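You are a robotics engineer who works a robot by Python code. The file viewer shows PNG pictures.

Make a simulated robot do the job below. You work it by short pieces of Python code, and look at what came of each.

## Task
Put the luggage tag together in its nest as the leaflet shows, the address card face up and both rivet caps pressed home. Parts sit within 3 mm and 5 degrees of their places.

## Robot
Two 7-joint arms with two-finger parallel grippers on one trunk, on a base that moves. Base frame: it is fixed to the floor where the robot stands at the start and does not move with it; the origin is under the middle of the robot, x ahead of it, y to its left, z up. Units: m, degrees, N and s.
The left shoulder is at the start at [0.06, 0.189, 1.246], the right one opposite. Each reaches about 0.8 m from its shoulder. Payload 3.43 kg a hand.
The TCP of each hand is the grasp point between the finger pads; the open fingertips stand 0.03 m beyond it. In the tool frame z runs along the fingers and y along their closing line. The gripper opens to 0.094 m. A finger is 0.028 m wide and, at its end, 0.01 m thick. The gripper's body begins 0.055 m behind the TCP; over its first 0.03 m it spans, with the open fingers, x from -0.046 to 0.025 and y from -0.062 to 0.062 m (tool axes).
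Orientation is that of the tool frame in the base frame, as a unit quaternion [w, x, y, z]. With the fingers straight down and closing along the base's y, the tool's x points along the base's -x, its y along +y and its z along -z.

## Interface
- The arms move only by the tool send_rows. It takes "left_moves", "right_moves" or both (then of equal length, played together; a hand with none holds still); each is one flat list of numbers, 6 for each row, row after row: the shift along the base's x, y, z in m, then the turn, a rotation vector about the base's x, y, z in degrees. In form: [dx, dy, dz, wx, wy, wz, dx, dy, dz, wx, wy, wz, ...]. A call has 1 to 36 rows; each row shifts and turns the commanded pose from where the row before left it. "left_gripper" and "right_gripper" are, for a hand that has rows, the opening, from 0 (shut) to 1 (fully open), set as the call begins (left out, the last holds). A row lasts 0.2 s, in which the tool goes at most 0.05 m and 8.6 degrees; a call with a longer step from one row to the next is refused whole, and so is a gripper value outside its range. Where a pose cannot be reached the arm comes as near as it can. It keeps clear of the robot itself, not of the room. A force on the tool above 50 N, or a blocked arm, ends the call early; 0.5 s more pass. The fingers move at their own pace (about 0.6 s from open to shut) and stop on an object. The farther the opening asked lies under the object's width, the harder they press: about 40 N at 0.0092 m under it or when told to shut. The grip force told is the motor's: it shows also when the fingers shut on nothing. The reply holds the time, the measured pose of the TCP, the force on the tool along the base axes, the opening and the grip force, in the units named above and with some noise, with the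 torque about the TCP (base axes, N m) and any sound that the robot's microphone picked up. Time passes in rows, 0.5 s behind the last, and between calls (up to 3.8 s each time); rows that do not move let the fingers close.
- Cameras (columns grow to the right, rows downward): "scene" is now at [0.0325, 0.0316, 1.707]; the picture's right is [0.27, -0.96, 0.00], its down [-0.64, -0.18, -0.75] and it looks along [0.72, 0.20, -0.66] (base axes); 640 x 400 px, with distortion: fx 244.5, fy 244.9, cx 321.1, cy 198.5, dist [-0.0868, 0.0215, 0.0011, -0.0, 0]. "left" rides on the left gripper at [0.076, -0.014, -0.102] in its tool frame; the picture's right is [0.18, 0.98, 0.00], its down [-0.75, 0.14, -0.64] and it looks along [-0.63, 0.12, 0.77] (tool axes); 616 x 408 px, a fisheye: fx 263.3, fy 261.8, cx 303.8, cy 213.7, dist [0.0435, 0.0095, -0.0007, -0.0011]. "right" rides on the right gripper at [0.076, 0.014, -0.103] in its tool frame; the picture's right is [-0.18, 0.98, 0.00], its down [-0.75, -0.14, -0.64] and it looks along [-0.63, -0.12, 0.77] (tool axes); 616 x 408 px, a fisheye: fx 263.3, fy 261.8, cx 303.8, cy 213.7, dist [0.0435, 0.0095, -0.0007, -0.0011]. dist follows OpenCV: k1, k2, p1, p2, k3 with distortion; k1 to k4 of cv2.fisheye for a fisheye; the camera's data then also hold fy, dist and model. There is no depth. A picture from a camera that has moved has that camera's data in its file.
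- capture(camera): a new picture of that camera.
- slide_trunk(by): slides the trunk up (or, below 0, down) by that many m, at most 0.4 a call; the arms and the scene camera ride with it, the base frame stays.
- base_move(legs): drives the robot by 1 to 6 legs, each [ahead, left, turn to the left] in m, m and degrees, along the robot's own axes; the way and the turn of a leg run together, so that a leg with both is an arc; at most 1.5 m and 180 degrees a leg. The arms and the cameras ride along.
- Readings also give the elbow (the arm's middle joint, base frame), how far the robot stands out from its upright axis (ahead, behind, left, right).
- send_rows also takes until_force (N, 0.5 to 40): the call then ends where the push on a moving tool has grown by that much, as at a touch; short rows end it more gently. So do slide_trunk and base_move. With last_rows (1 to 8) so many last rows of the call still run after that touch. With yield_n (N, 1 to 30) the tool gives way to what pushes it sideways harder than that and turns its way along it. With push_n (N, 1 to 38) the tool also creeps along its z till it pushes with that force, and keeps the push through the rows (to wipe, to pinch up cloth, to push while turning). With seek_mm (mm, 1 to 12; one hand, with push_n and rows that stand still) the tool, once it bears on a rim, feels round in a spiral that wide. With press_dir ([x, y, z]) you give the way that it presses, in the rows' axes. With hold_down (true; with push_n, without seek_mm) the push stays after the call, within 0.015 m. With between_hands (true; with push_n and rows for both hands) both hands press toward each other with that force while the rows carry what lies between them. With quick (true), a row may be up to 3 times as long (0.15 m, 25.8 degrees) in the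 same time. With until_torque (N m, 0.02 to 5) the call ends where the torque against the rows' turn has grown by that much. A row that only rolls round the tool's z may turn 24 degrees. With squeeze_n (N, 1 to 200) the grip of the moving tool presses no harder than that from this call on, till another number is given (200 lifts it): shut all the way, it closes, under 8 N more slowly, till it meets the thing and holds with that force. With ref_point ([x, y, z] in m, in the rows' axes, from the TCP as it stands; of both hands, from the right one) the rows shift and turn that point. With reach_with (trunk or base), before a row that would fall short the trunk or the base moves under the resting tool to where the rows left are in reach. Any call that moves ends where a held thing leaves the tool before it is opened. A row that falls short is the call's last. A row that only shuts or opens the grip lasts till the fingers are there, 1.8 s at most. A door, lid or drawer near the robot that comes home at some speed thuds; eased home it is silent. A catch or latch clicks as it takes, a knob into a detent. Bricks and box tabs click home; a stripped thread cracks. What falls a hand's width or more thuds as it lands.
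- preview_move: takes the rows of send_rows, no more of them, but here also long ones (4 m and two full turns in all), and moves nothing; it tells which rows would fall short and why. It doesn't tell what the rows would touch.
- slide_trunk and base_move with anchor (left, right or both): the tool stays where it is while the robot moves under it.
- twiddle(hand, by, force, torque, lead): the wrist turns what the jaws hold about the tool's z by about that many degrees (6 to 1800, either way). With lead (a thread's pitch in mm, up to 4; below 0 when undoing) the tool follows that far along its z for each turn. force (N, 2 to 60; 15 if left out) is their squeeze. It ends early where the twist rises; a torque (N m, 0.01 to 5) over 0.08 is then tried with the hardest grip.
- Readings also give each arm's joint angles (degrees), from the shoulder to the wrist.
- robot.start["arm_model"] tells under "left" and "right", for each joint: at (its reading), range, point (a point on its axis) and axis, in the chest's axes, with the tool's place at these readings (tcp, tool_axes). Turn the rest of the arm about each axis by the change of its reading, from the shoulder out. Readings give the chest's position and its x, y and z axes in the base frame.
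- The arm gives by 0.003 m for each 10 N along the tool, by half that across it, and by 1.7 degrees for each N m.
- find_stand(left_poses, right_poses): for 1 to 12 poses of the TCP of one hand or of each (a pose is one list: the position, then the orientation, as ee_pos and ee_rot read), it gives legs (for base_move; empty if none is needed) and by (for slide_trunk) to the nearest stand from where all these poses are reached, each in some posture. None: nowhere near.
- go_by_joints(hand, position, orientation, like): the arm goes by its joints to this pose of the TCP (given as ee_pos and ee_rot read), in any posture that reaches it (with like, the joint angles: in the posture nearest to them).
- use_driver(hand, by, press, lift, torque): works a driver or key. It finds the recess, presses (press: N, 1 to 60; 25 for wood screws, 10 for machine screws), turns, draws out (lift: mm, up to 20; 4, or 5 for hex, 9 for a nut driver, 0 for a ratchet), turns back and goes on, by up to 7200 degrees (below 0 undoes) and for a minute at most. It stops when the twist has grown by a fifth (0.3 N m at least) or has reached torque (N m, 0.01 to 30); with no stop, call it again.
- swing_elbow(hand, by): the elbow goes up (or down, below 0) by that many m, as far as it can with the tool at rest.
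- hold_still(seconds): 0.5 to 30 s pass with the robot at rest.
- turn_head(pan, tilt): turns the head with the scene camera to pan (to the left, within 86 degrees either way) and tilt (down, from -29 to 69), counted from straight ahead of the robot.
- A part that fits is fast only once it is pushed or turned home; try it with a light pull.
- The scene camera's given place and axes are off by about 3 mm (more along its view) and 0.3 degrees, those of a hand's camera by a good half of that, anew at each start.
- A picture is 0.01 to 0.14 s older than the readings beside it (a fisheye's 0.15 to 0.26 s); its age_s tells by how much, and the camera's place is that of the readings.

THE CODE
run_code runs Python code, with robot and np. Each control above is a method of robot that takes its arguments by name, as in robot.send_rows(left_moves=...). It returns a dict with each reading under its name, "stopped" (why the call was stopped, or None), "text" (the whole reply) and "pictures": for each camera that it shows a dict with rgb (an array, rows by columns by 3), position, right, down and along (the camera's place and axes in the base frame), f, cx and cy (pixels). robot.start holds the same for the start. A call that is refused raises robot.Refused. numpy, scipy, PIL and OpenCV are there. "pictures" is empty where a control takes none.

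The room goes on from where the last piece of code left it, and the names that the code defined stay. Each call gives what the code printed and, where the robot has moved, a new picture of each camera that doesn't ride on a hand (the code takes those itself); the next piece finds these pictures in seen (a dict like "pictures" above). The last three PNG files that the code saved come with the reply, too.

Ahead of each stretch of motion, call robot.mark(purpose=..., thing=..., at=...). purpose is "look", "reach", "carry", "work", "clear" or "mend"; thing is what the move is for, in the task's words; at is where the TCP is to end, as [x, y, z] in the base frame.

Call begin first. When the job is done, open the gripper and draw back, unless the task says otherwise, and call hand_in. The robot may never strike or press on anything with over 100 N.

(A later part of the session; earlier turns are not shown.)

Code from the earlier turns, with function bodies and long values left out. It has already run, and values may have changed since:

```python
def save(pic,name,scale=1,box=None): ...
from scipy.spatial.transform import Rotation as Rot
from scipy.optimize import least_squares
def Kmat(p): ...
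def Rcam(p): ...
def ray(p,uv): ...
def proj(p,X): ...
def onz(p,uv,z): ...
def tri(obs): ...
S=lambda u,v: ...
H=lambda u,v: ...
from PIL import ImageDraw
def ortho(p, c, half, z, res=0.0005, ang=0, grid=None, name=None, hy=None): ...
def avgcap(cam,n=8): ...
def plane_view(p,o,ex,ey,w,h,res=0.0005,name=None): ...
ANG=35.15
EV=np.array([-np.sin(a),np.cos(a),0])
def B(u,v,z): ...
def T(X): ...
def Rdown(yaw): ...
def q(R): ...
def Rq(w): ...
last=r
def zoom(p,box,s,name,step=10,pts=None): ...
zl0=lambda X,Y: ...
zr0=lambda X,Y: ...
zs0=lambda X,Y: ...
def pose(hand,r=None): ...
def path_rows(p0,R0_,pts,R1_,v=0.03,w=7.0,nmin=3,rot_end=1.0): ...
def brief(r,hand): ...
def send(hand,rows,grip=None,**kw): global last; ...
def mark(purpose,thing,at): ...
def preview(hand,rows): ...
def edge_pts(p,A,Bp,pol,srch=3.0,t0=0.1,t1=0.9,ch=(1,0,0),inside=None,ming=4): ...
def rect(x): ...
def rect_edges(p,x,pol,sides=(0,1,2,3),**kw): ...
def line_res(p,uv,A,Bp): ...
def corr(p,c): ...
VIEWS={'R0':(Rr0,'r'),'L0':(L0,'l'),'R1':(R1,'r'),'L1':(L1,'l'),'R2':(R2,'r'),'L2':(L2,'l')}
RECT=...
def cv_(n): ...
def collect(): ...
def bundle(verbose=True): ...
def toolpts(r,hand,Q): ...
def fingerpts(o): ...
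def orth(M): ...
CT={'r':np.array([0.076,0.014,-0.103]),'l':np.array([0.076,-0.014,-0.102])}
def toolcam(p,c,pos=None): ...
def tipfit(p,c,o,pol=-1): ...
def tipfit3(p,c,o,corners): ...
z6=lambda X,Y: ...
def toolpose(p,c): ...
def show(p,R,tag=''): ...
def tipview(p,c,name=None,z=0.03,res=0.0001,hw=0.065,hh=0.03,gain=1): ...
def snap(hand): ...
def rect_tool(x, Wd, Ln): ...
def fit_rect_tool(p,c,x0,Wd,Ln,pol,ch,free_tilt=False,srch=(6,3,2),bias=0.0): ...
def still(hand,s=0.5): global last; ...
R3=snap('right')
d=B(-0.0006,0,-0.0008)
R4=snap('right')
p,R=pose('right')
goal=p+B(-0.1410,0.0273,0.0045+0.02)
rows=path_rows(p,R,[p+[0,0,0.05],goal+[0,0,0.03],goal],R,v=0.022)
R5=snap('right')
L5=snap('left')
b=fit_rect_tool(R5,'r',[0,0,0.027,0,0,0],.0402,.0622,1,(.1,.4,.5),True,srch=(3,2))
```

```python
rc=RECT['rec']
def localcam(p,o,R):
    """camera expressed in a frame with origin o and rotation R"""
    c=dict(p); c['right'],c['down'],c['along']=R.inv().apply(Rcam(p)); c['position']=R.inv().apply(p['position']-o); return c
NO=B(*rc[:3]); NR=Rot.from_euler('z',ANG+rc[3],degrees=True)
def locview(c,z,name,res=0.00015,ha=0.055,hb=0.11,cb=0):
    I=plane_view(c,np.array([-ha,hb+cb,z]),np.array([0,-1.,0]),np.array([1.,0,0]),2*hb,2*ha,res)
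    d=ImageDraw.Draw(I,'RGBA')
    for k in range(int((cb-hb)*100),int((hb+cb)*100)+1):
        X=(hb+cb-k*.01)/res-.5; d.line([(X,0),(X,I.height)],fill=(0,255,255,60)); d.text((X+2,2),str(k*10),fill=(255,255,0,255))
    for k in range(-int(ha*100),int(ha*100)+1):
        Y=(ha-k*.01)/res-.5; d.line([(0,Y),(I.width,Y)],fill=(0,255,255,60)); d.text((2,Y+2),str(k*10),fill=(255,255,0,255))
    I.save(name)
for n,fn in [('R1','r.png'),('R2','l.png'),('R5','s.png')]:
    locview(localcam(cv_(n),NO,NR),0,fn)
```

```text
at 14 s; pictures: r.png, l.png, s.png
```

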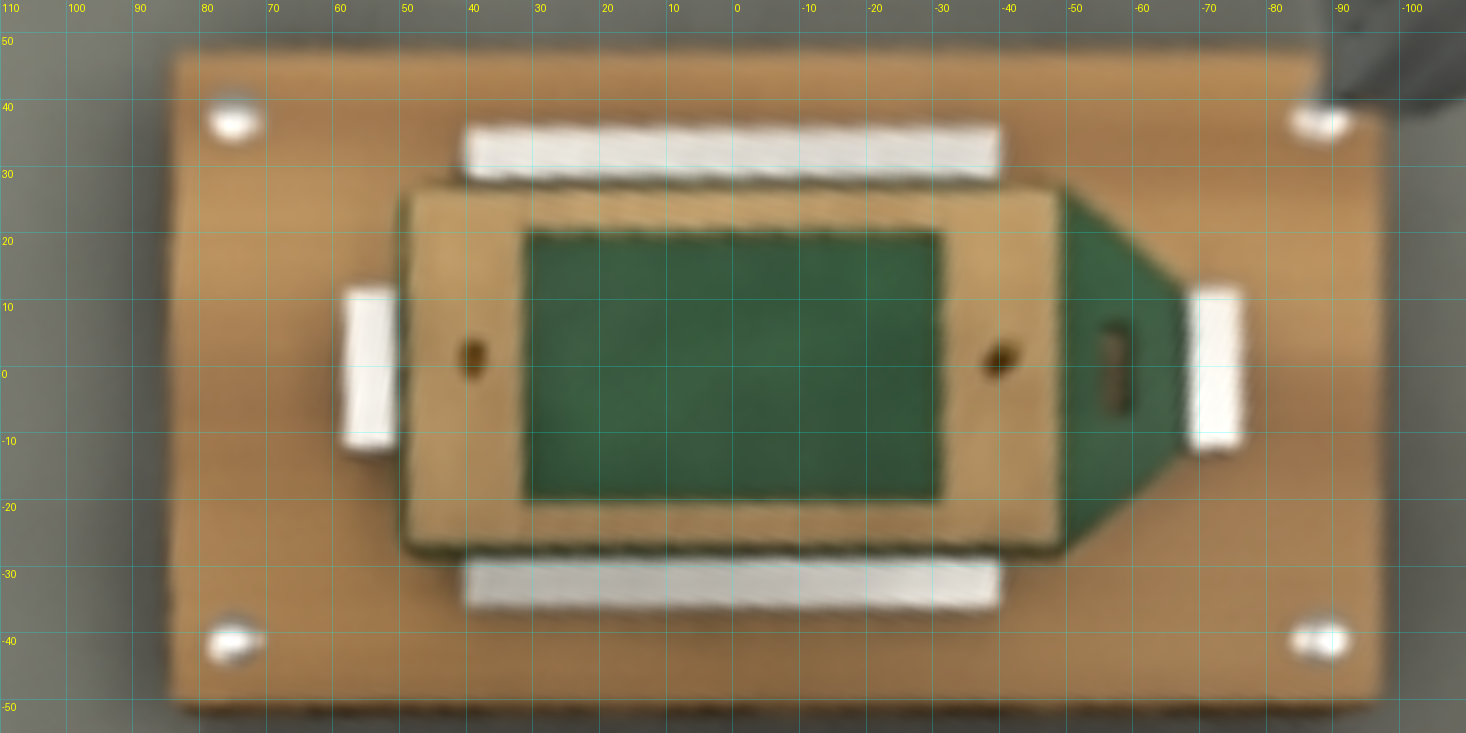

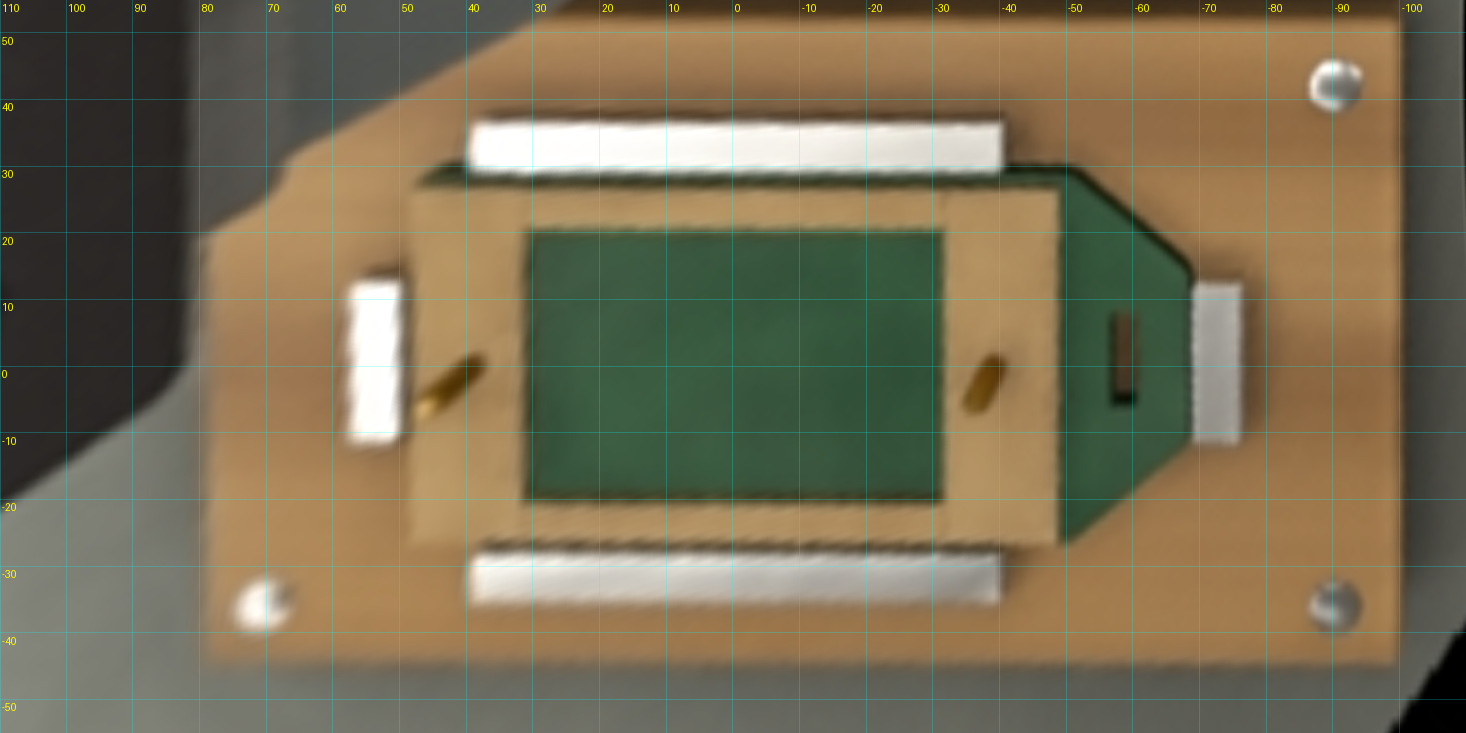

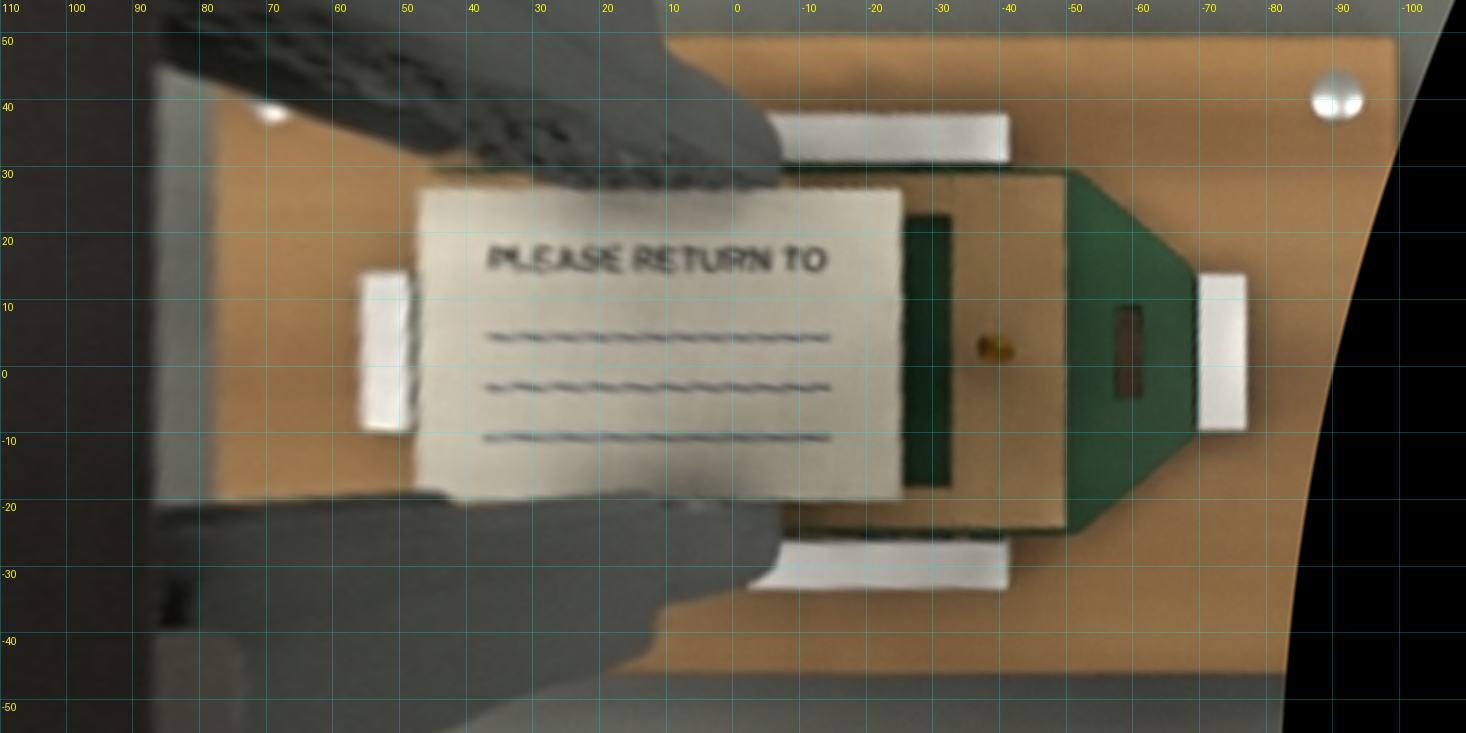

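```python
NP=dict(ra=20.7,rb=31.7,fa=26.6,fb=48.8,li=28.7,lo=36.0,ll=40.0,zr=-0.5,e1i=50.7,e1o=58.0,e2i=68.8,e2o=76.0,ea=12.0,da=0.,db=0.)
def nest_edges(N):
    E=[]
    def add(name,a0,a1,b0,b1,z,pol,ch,sides=(0,1,2,3)):
        C=np.array([[a0,b1,z],[a0,b0,z],[a1,b0,z],[a1,b1,z]])*1e-3
        for i in sides: E.append((name+str(i),C[i],C[(i+1)%4],C.mean(0),pol,ch))
    da,db=N['da'],N['db']; wch=(.1,.3,.6)
    add('rec',-N['ra'],N['ra'],-N['rb'],N['rb'],0,-1,(.5,.4,.1))
    add('frm',-N['fa'],N['fa'],-N['fb'],N['fb'],0,1,(.5,.4,.1),(1,))
    add('near',da-N['lo'],da-N['li'],db-N['ll'],db+N['ll'],N['zr'],1,wch)
    add('far',da+N['li'],da+N['lo'],db-N['ll'],db+N['ll'],N['zr'],1,wch)
    add('left',da-N['ea'],da+N['ea'],db+N['e1i'],db+N['e1o'],N['zr'],1,wch)
    add('right',da-N['ea'],da+N['ea'],db-N['e2o'],db-N['e2i'],N['zr'],1,wch)
    return E
def nest_collect(c,srch,use=None):
    O={}
    for name,A,Bp,ins,pol,ch in nest_edges(NP):
        t=(0.15,0.85) if np.linalg.norm(A-Bp)>0.01 else (0.3,0.7)
        if use is not None:
            if name not in use: continue
            t=use[name] or t
        uv=edge_pts(c,A,Bp,pol,srch=srch,ch=ch,inside=ins,t0=t[0],t1=t[1],ming=5)
        if len(uv)>=2: O[name]=uv
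    return O
def nest_res(c,O,N,bias):
    out=[]
    for name,A,Bp,ins,pol,ch in nest_edges(N):
        if name in O:
            n=np.cross(A-c['position'],Bp-c['position']); sg=np.sign(n@(ins-c['position']))
            r_=line_res(c,O[name],A,Bp)*sg+pol*(bias[0] if name[:3] in('rec','frm') else bias[1])
            out.append(r_/(0.12*np.sqrt(max(1,len(r_)/6))))
    return np.concatenate(out)
use5={'rec1':None,'rec0':(.91,.97),'rec2':(.03,.09),'frm1':None,'near0':(.62,.95),'near1':None,'near2':(.05,.38),'far0':(.62,.95),'far1':None,'far2':(.05,.38),
      'left0':None,'left2':None,'left3':None,'right0':None,'right1':None,'right2':None,'right3':None}
NC={n:localcam(cv_(n),NO,NR) for n in ['R1','R2','R5','L2']}
NC['R5']['position']=NC['R5']['position']+[-0.0022,0.001,0]
NB={n:np.array([.1,.2]) for n in NC}; NUSE={'R5':use5}
def nest_bundle(srch=2):
    global NP
    O={n:nest_collect(NC[n],srch,NUSE.get(n)) for n in NC}; ks=list(NP); ns=list(NC)
    def f(x):
        N=dict(zip(ks,x)); out=[[( (N['e1i']+N['e1o']+N['e2i']+N['e2o'])/2-126.6)*100]]
        for j,n in enumerate(ns):
            y=x[len(ks)+8*j:][:8]; out+= [nest_res(corr(NC[n],y[:6]),O[n],N,y[6:]),(y[6:]-[.1,.2])/.1]
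        return np.concatenate(out)
    s=least_squares(f,np.r_[list(NP.values()),np.concatenate([np.r_[np.zeros(6),NB[n]] for n in ns])],loss='soft_l1')
    NP=dict(zip(ks,s.x))
    for j,n in enumerate(ns):
        y=s.x[len(ks)+8*j:][:8]; NC[n]=corr(NC[n],y[:6]); NB[n]=y[6:]
    return s
nest_bundle(2.5); s=nest_bundle(1.5)
print(s.cost,{k:round(v,2) for k,v in NP.items()})
for n in NC: print(n,NC[n]['position']*1e3,localcam(cv_(n),NO,NR)['position']*1e3,localcam(VIEWS[n][0],NO,NR)['position']*1e3,NB[n])
def tool_in(cam,c):
    tc=toolcam(cam,c); R=Rot.from_matrix(Rcam(cam).T@Rcam(tc)); return cam['position']-R.apply(CT[c]),R
def showN(p,R):
    z=R.apply([0,0,1]); y=R.apply([0,1,0])
    print('in nest: tip mm',((p+.03*z)*1e3).round(2),'yaw %.2f'%(np.degrees(np.arctan2(-y[0],y[1]))),'tilt',np.degrees(z[:2]).round(2))
tp,tR=tool_in(NC['R5'],'r'); showN(tp,tR)
print('card centre',(tp+tR.apply(b[:3]))*1e3); print((tp+tR.apply(rect_tool(b,.04,.062)))*1e3)
```

```text
144.62603259210897 {'ra': np.float64(20.65), 'rb': np.float64(31.58), 'fa': np.float64(502.08), 'fb': np.float64(48.52), 'li': np.float64(28.91), 'lo': np.float64(35.75), 'll': np.float64(39.75), 'zr': np.float64(-0.75), 'e1i': np.float64(50.89), 'e1o': np.float64(57.72), 'e2i': np.float64(68.82), 'e2o': np.float64(75.77), 'ea': np.float64(11.7), 'da': np.float64(-0.04), 'db': np.float64(0.04)}
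R1 [-91.1047  43.4717 284.8547] [-89.6432  45.7533 285.8573] [-91.0014  47.7916 288.4532] [0.1157 0.1274]
R2 [ 123.9704 -101.0843  165.1693] [ 124.2809 -101.3442  165.3617] [ 122.2526 -102.8657  168.0532] [0.054  0.1629]
R5 [-12.5112 -72.3674 147.1701] [-10.542  -73.8431 146.3372] [-12.5309 -75.3209 148.9532] [0.0906 0.2311]
L2 [-42.9311 295.8109 381.7778] [-42.5418 297.0163 381.0564] [-41.8478 297.5138 379.0532] [0.0239 0.0309]
in nest: tip mm [-1.16 -0.08 18.3 ] yaw 90.01 tilt [-0.35 -0.07]
card centre [-0.8813  0.5147 20.4014]
[[-20.8414  31.54    20.5556]
 [-20.9211 -30.4595  20.3269]
 [ 19.0788 -30.5106  20.2472]
 [ 19.1585  31.4889  20.4759]]
at 14 s; pictures: none, as the robot has not moved
```

```python
NP['fa']=26.6
def nest_pnp(cam0,use,srch=(3,1.5),bias=(.09,.22),fixrot=None):
    c=cam0
    for sr in srch:
        O=nest_collect(c,sr,use)
        s=least_squares(lambda y:nest_res(corr(c,y),O,NP,bias),np.zeros(6),loss='soft_l1'); c=corr(c,s.x)
    print('pnp cost %.1f n %d'%(s.cost,len(s.fun)),sorted(O))
    return c
def moved(cam,pic,d):
    c=dict(cam); c['rgb']=pic['rgb']; c['position']=cam['position']+d; return c
dN=np.array([0.0009,-0.0005,-0.0165])
p,R=pose('right'); goal=p+NR.apply(dN)
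rows=path_rows(p,R,[goal+[0,0,0.008],goal],R,v=0.006)
mark('carry','address card',goal)
r=send('right',np.r_[rows,np.zeros((2,6))],until_force=4)
R6=snap('right'); L6=snap('left'); show(*toolpose(R6,'r'))
b=fit_rect_tool(R6,'r',[0,0,0.027,0,0,0],.0402,.0622,1,(.1,.4,.5),True,srch=(3,2))
use6={'frm1':None,'near0':(.72,.95),'near1':None,'near2':(.05,.28),'far0':(.72,.95),'far1':None,'far2':(.05,.28),
      'left0':None,'left2':None,'left3':None,'left1':None,'right0':None,'right1':None,'right2':None,'right3':None}
c6=nest_pnp(moved(NC['R5'],R6,dN),use6)
tp,tR=tool_in(c6,'r'); showN(tp,tR)
print('card centre',(tp+tR.apply(b[:3]))*1e3); print((tp+tR.apply(rect_tool(b,.04,.062)))*1e3)
locview(c6,0,'r.png'); zoom(L6,(30,5,170,100),8,'l.png')
```

```text
right uvz [ 0.4312 -0.3764  0.9009] yaw 90.34 tilt [-0.25 -0.26] F [-0.4 -0.8  0.7] M [-0.01, 0.02, -0.01] open 0.0395 grip 6.3 stopped stopped in row 5 (right hand): the force on the tool changed by as much as was asked; the commanded pose now lies on the row's line, as far along as the tool got t 15.7
    ["right joints allow a turn about the tool's z of: [360.0, -250.0]", "stopped in row 5 (right hand): the force on the tool changed by as much as was asked; the commanded pose now lies on the row's line, as far along as the tool got"]
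 tcp [ 0.4316 -0.3787  0.9023] tip [ 0.4315 -0.3787  0.8723] yaw 90.40 tilt [-0.18 -0.01]
centre mm [-0.71 -0.32 27.87] rot [-0.4  -0.93  0.06] ['73 -0.11', '64 0.00', '77 -0.00', '51 -0.00']
pnp cost 41.3 n 328 ['far0', 'far1', 'far2', 'frm1', 'left0', 'left1', 'left2', 'left3', 'near0', 'near1', 'near2', 'right0', 'right1', 'right2', 'right3']
in nest: tip mm [-0.57 -0.68  3.01] yaw 89.99 tilt [-0.44 -0.06]
card centre [-0.2335  0.0366  5.142 ]
[[-20.1897  31.0554   5.9009]
 [-20.2729 -30.9375   4.9688]
 [ 19.7228 -30.9823   4.383 ]
 [ 19.8059  31.0106   5.3151]]
at 16 s; pictures: scene, r.png, l.png
```

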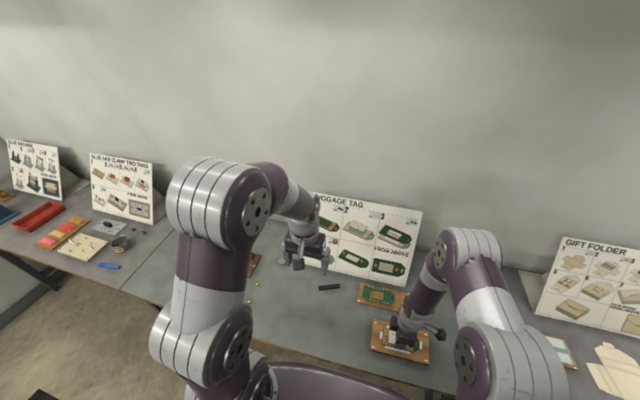

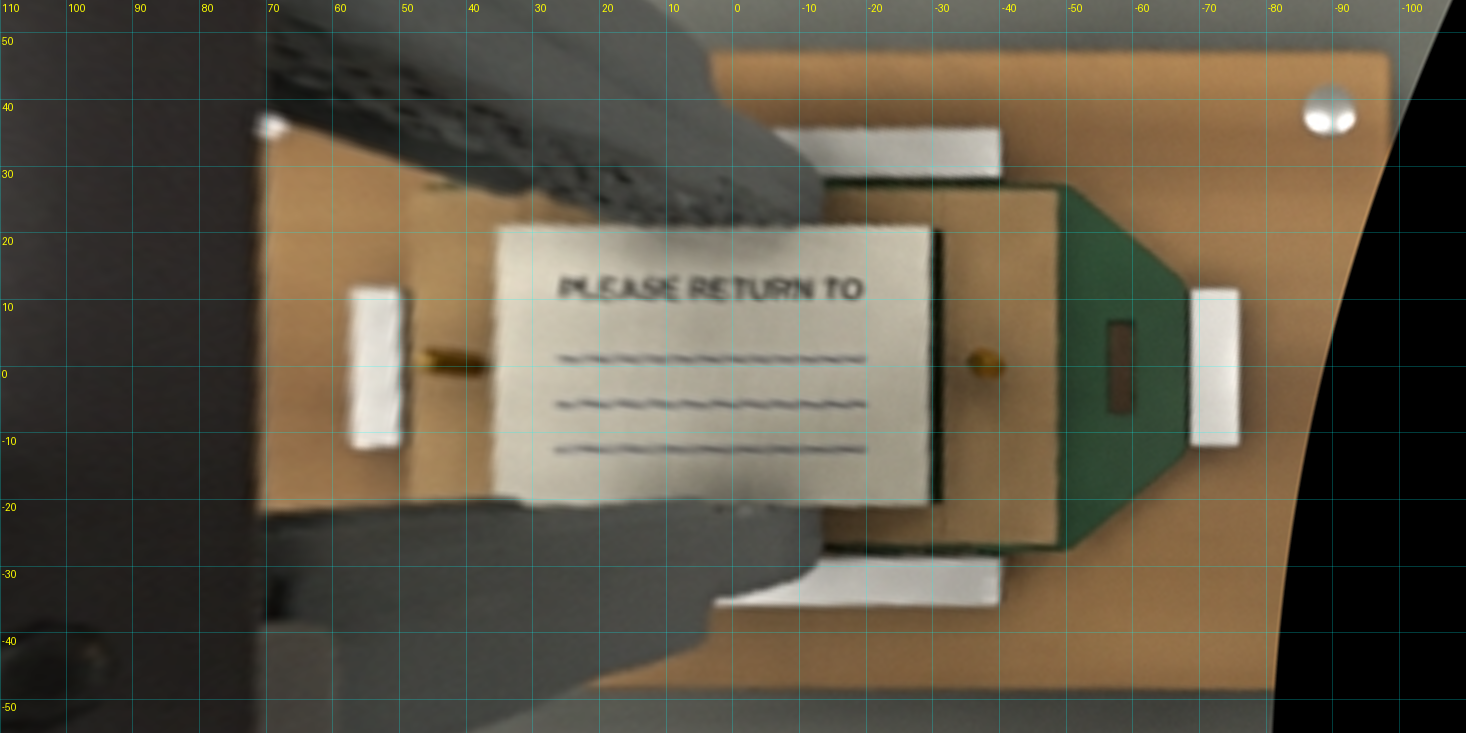

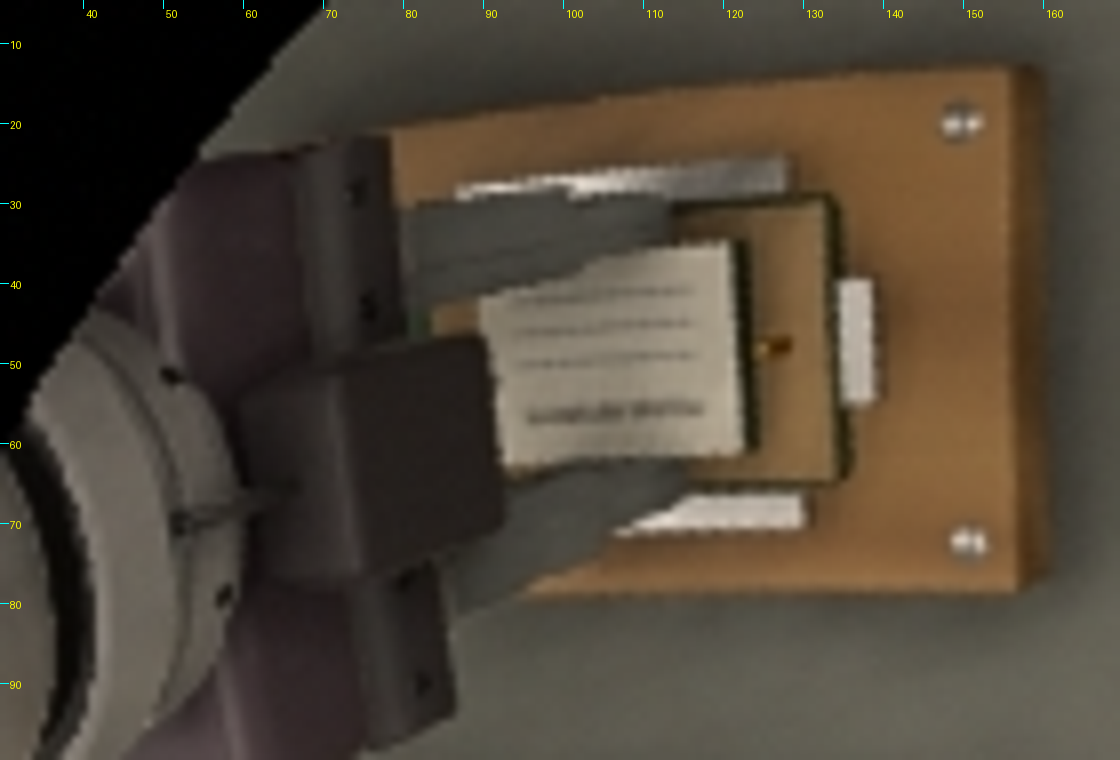

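```python
useL={'near0':(.05,.7),'near3':None,'far0':(.05,.3),'far2':(.7,.95),'far3':None,'left0':None,'left1':None,'left2':None,'left3':None,'near2':(.7,.95)}
cl=moved(NC['L2'],L6,0)
O=nest_collect(cl,2,useL)
s=least_squares(lambda y:nest_res(corr(cl,np.r_[0,0,0,y,0]),O,NP,NB['L2']),np.zeros(2),loss='soft_l1'); cl=corr(cl,np.r_[0,0,0,s.x,0]); print(s.x,s.cost)
C=np.array([[-20,31,5.1],[-20,-31,5.1],[20,-31,5.1],[20,31,5.1]])*1e-3
for i,t in [(3,(.1,.9)),(0,(.03,.2)),(2,(.8,.97)),(1,(.35,.5))]:
    uv=edge_pts(cl,C[i],C[(i+1)%4],1,srch=2,ch=(.1,.3,.6),inside=C.mean(0),t0=t[0],t1=t[1]); print(i,np.median(onz(cl,uv,0.0051),0)*1e3)
```

```text
[ 0.0917 -0.025 ] 16.621306034898208
3 [-0.0006 31.1845  5.1   ]
0 [-20.4529  23.8604   5.1   ]
2 [19.8438 23.8784  5.1   ]
1 [ -3.0039 -29.424    5.1   ]
at 16 s; pictures: none, as the robot has not moved
```

```python
p,R=pose('right')
mark('clear','address card',p)
r=send('right',np.zeros((2,6)),grip=0.046/0.094)
R7=snap('right'); L7=snap('left')
c7=nest_pnp(moved(c6,R7,0),use6)
tp,tR=tool_in(c7,'r'); showN(tp,tR)
b7=fit_rect_tool(R7,'r',[-0.0007,-0.0003,0.033,0,0,0],.0402,.0622,1,(.1,.4,.5),True,srch=(4,2))
print('card centre',(tp+tR.apply(b7[:3]))*1e3); print((tp+tR.apply(rect_tool(b7,.04,.062)))*1e3)
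locview(c7,0,'r.png'); zoom(L7,(30,5,170,100),8,'l.png')
```

```text
right uvz [ 0.431  -0.3765  0.9012] yaw 90.34 tilt [-0.25 -0.26] F [-0.3  0.2 -0.1] M [0.01, 0.01, -0.03] open 0.0456 grip 0.1 stopped None t 16.5
    ["right joints allow a turn about the tool's z of: [360.0, -250.0]"]
pnp cost 39.6 n 326 ['far0', 'far1', 'far2', 'frm1', 'left0', 'left1', 'left2', 'left3', 'near0', 'near1', 'near2', 'right0', 'right1', 'right2', 'right3']
in nest: tip mm [-0.66 -0.86  3.27] yaw 90.04 tilt [-0.25 -0.  ]
centre mm [-0.99 -0.4  33.93] rot [ 0.33  0.28 -0.05] ['75 -0.00', '61 -0.01', '74 0.01', '49 0.00']
card centre [-0.2794  0.1359 -0.6635]
[[-20.3261  31.1052  -0.8483]
 [-20.2325 -30.894   -0.5383]
 [ 19.7674 -30.8333  -0.4787]
 [ 19.6738  31.1659  -0.7887]]
at 17 s; pictures: scene, r.png, l.png
```

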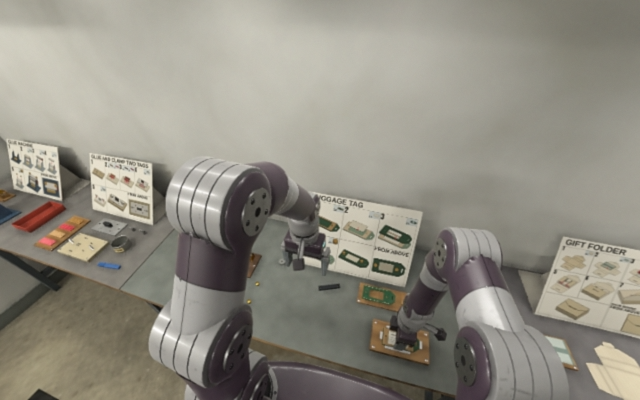

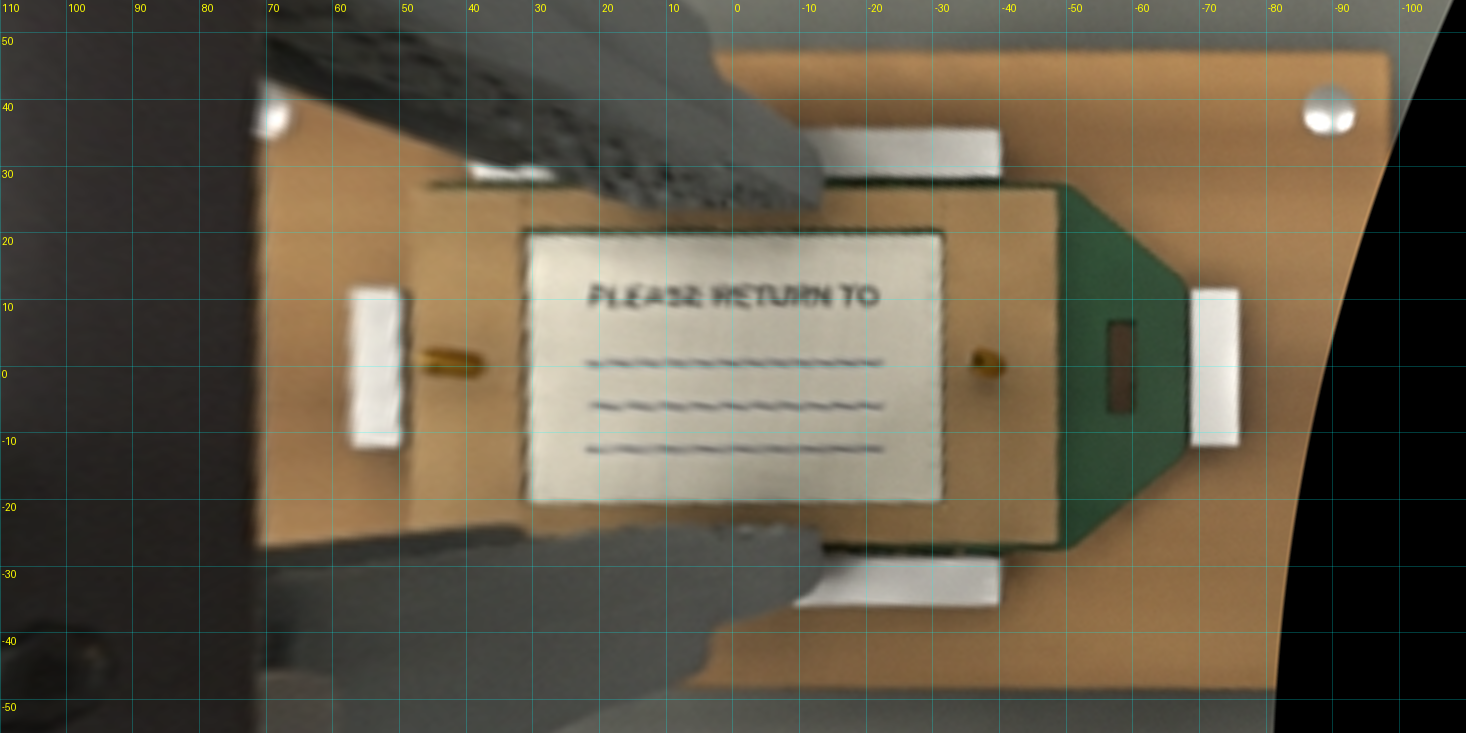

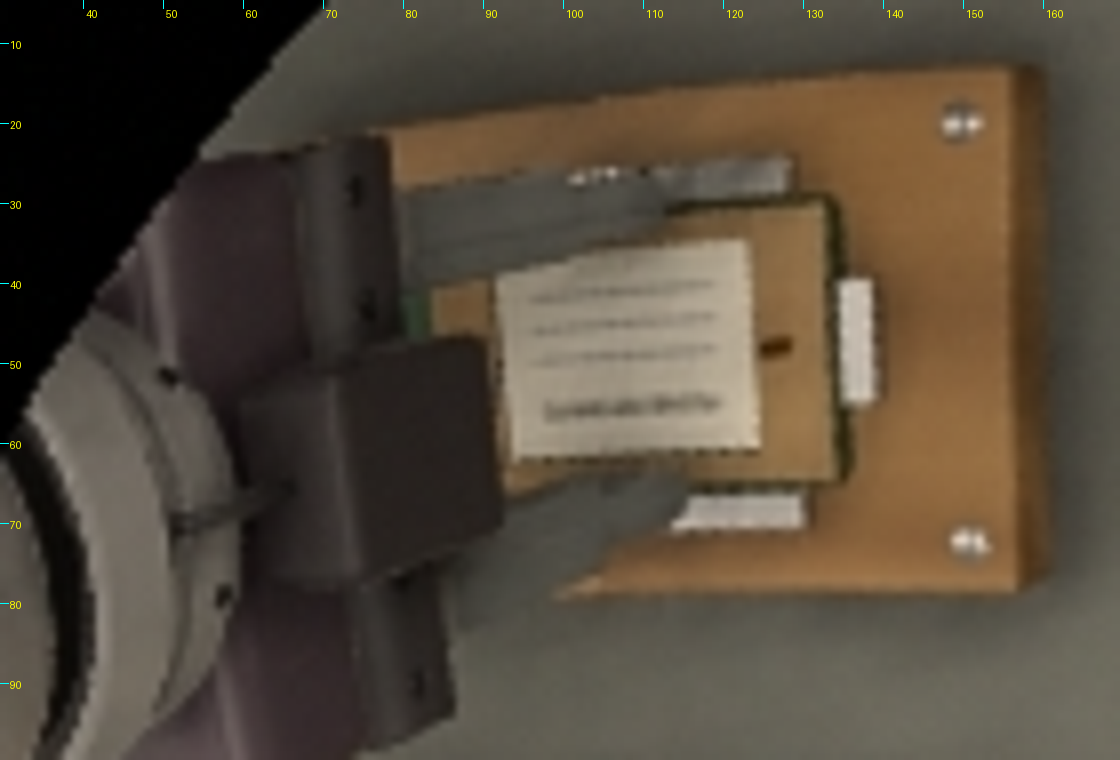

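```python
p,R=pose('right')
# true TCP now (nest frame) -> goal above the cover
now=NO+NR.apply(tp)
goal=p+(B(0.5698,-0.2945,0.8672+0.0283+0.022)-now)
rows=path_rows(p,R,[p+[0,0,0.05],goal+[0,0,0.025],goal],Rot.from_rotvec(-0.25*EV,degrees=True)*R,v=0.03)
print(T(goal)); preview('right',rows)
mark('clear','address card',p+rows[0,:3])
mark('reach','front cover of the luggage tag',goal)
r=send('right',np.r_[rows,np.zeros((2,6))],grip=0.072/0.094)
R8=snap('right'); L8=snap('left'); show(*toolpose(R8,'r')); VIEWS['R8']=(R8,'r')
save(R8,'r.png',2)
tipview(R8,'r','l.png',z=0.0503,res=0.00015,hw=0.06,hh=0.075)
```

```text
[ 0.5714 -0.2935  0.9158]
every row is in reach
right uvz [ 0.5727 -0.2921  0.9145] yaw 90.34 tilt [-0.05 -0.15] F [-0.3 -0.4 -1.5] M [-0.05, -0.02, -0.02] open 0.0714 grip 0.0 stopped None t 18.7
    ["right joints allow a turn about the tool's z of: [240.0, -90.0]"]
 tcp [ 0.5718 -0.2947  0.916 ] tip [ 0.5718 -0.2947  0.886 ] yaw 90.37 tilt [-0.01 -0.04]
at 19 s; pictures: scene, r.png, l.png
```

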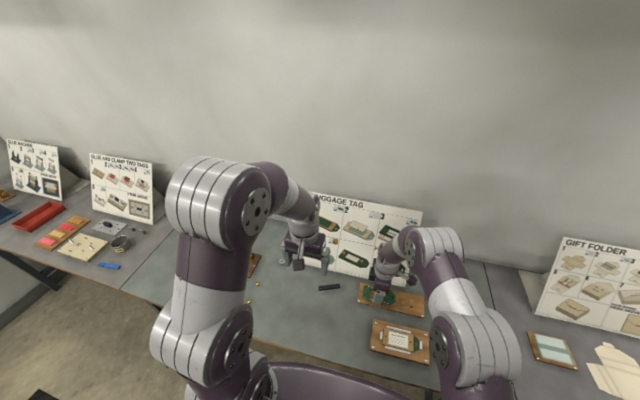

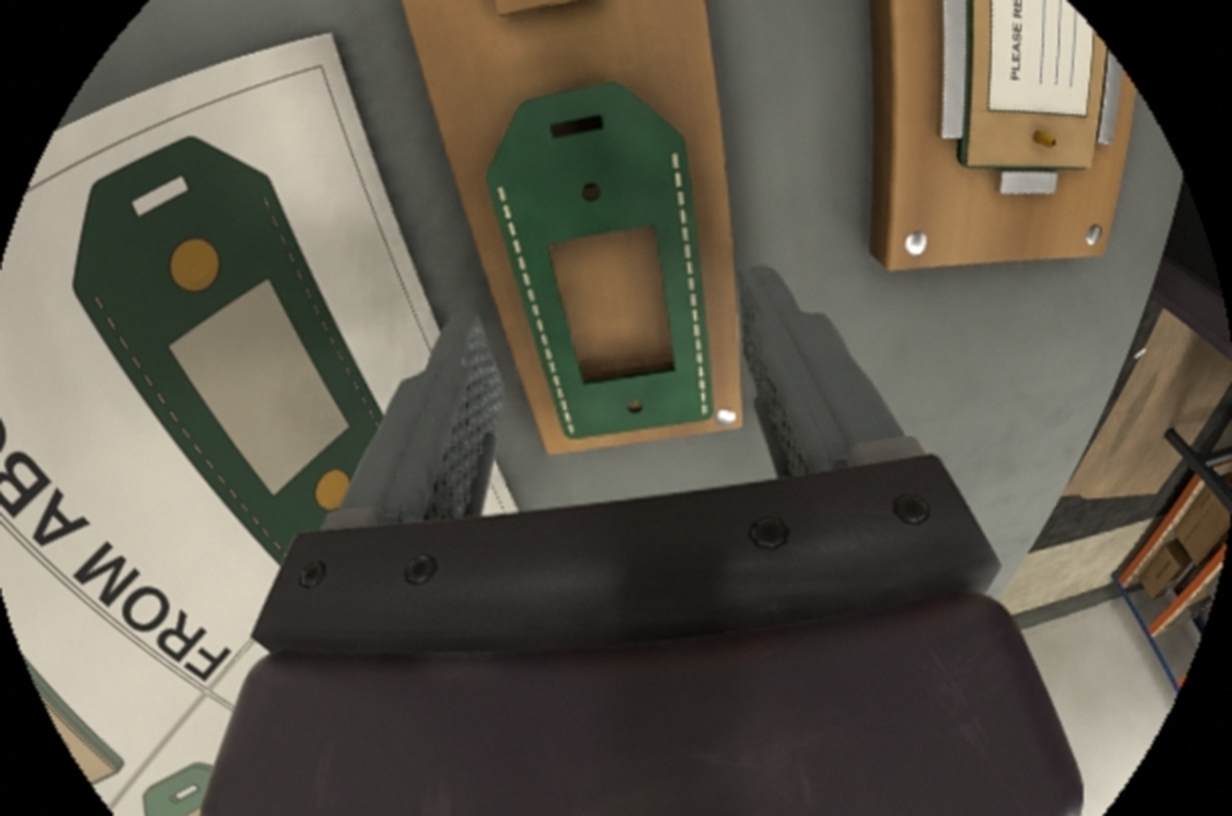

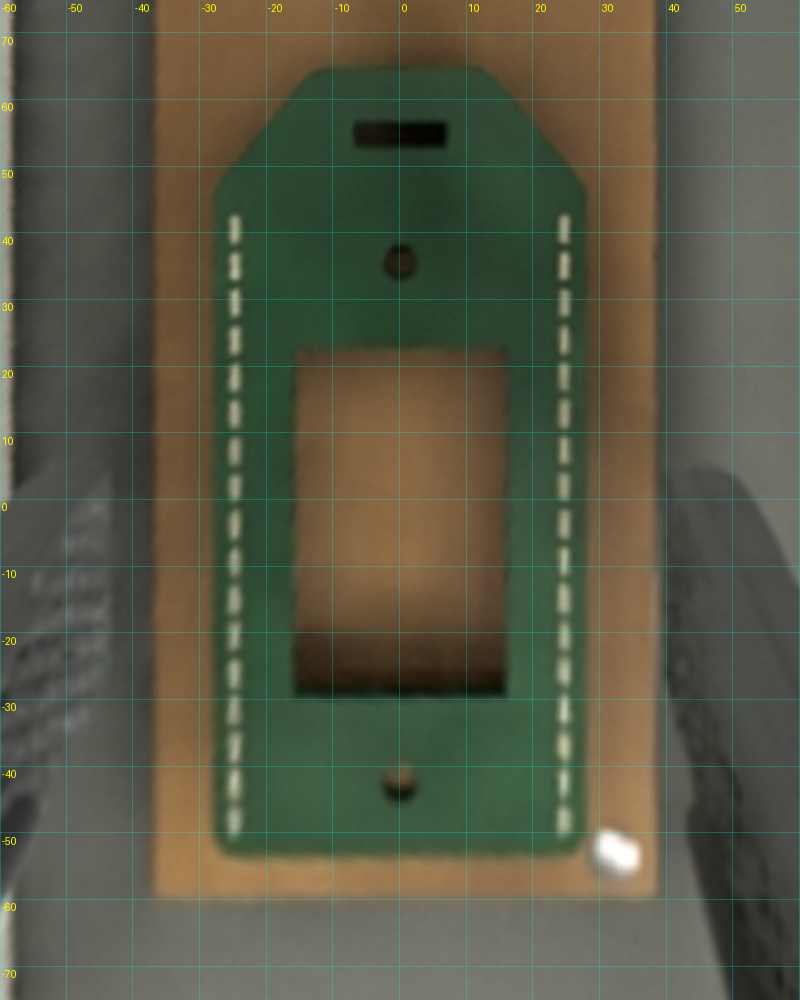

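```python
p,R=pose('right'); goal=p+B(0,0,-0.0216)
mark('reach','front cover of the luggage tag',goal)
r=send('right',path_rows(p,R,[goal],R,v=0.01))
r=send('right',np.zeros((1,6)),grip=0.0,squeeze_n=8)
R9=snap('right'); show(*toolpose(R9,'r'))
tipview(R9,'r','l.png',z=0.0283,res=0.00015,hw=0.06,hh=0.075)
```

```text
right uvz [ 0.5721 -0.2914  0.8937] yaw 90.34 tilt [-0.05 -0.15] F [-0.5 -0.7 -0.5] M [0.01, -0.01, -0.02] open 0.0714 grip 0.1 stopped None t 19.6
    ["right joints allow a turn about the tool's z of: [240.0, -90.0]"]
right uvz [ 0.5721 -0.2918  0.8934] yaw 90.34 tilt [ 0.15 -0.05] F [-0.4 -0.6  0.7] M [-0.03, -0.02, -0.02] open 0.0554 grip 10.7 stopped None t 21.2
    ["right joints allow a turn about the tool's z of: [240.0, -90.0]"]
 tcp [ 0.5722 -0.2949  0.8938] tip [ 0.5722 -0.2949  0.8638] yaw 90.36 tilt [ 0.1  -0.07]
at 21 s; pictures: scene, l.png
```

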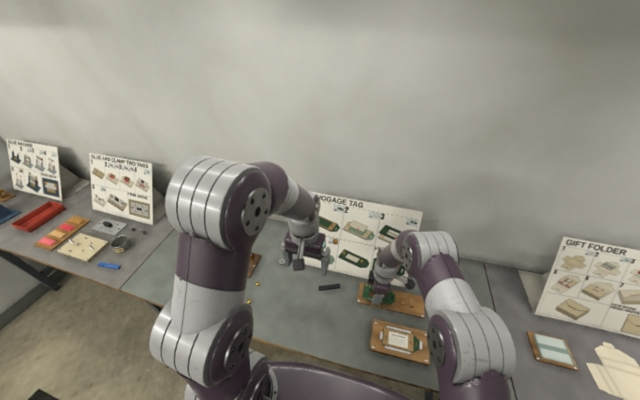

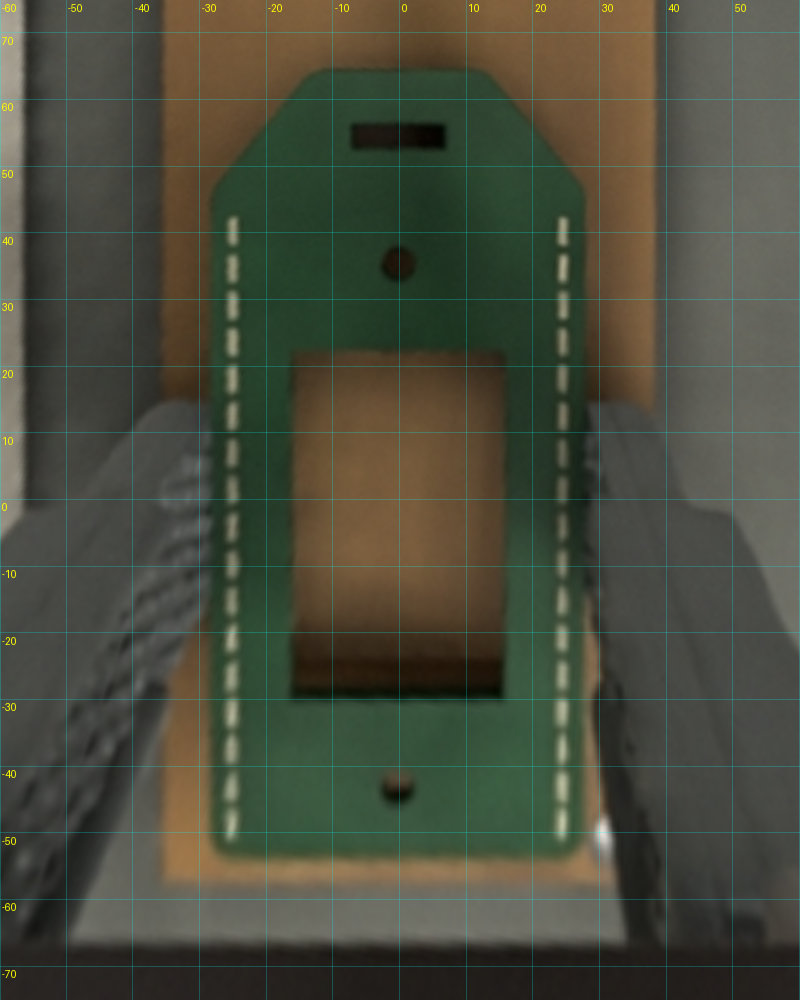

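```python
p,R=pose('right'); goal=B(0.4314,-0.3791,0.9135)
rows=path_rows(p,R,[p+[0,0,0.05],goal+[0,0,0.035],goal],R,v=0.022)
mark('carry','front cover of the luggage tag',goal)
r=send('right',np.r_[rows,np.zeros((2,6))])
R10=snap('right'); L10=snap('left'); show(*toolpose(R10,'r'))
c10=moved(c7,R10,np.array([0.0004,-0.0026,0.0123]))
locview(c10,0,'r.png'); zoom(L10,(30,5,170,100),8,'l.png')
tipview(R10,'r','s.png',z=0.0276,res=0.00015,hw=0.06,hh=0.075)
```

```text
right uvz [ 0.4318 -0.3817  0.9138] yaw 90.34 tilt [0.26 0.  ] F [-0.5 -0.7  0.2] M [-0.01, 0.0, -0.03] open 0.0554 grip 6.3 stopped None t 24.4
    ["right joints allow a turn about the tool's z of: [360.0, -250.0]"]
 tcp [ 0.4314 -0.383   0.9149] tip [ 0.4316 -0.3829  0.8849] yaw 90.38 tilt [0.34 0.09]
at 24 s; pictures: scene, r.png, l.png, s.png
```

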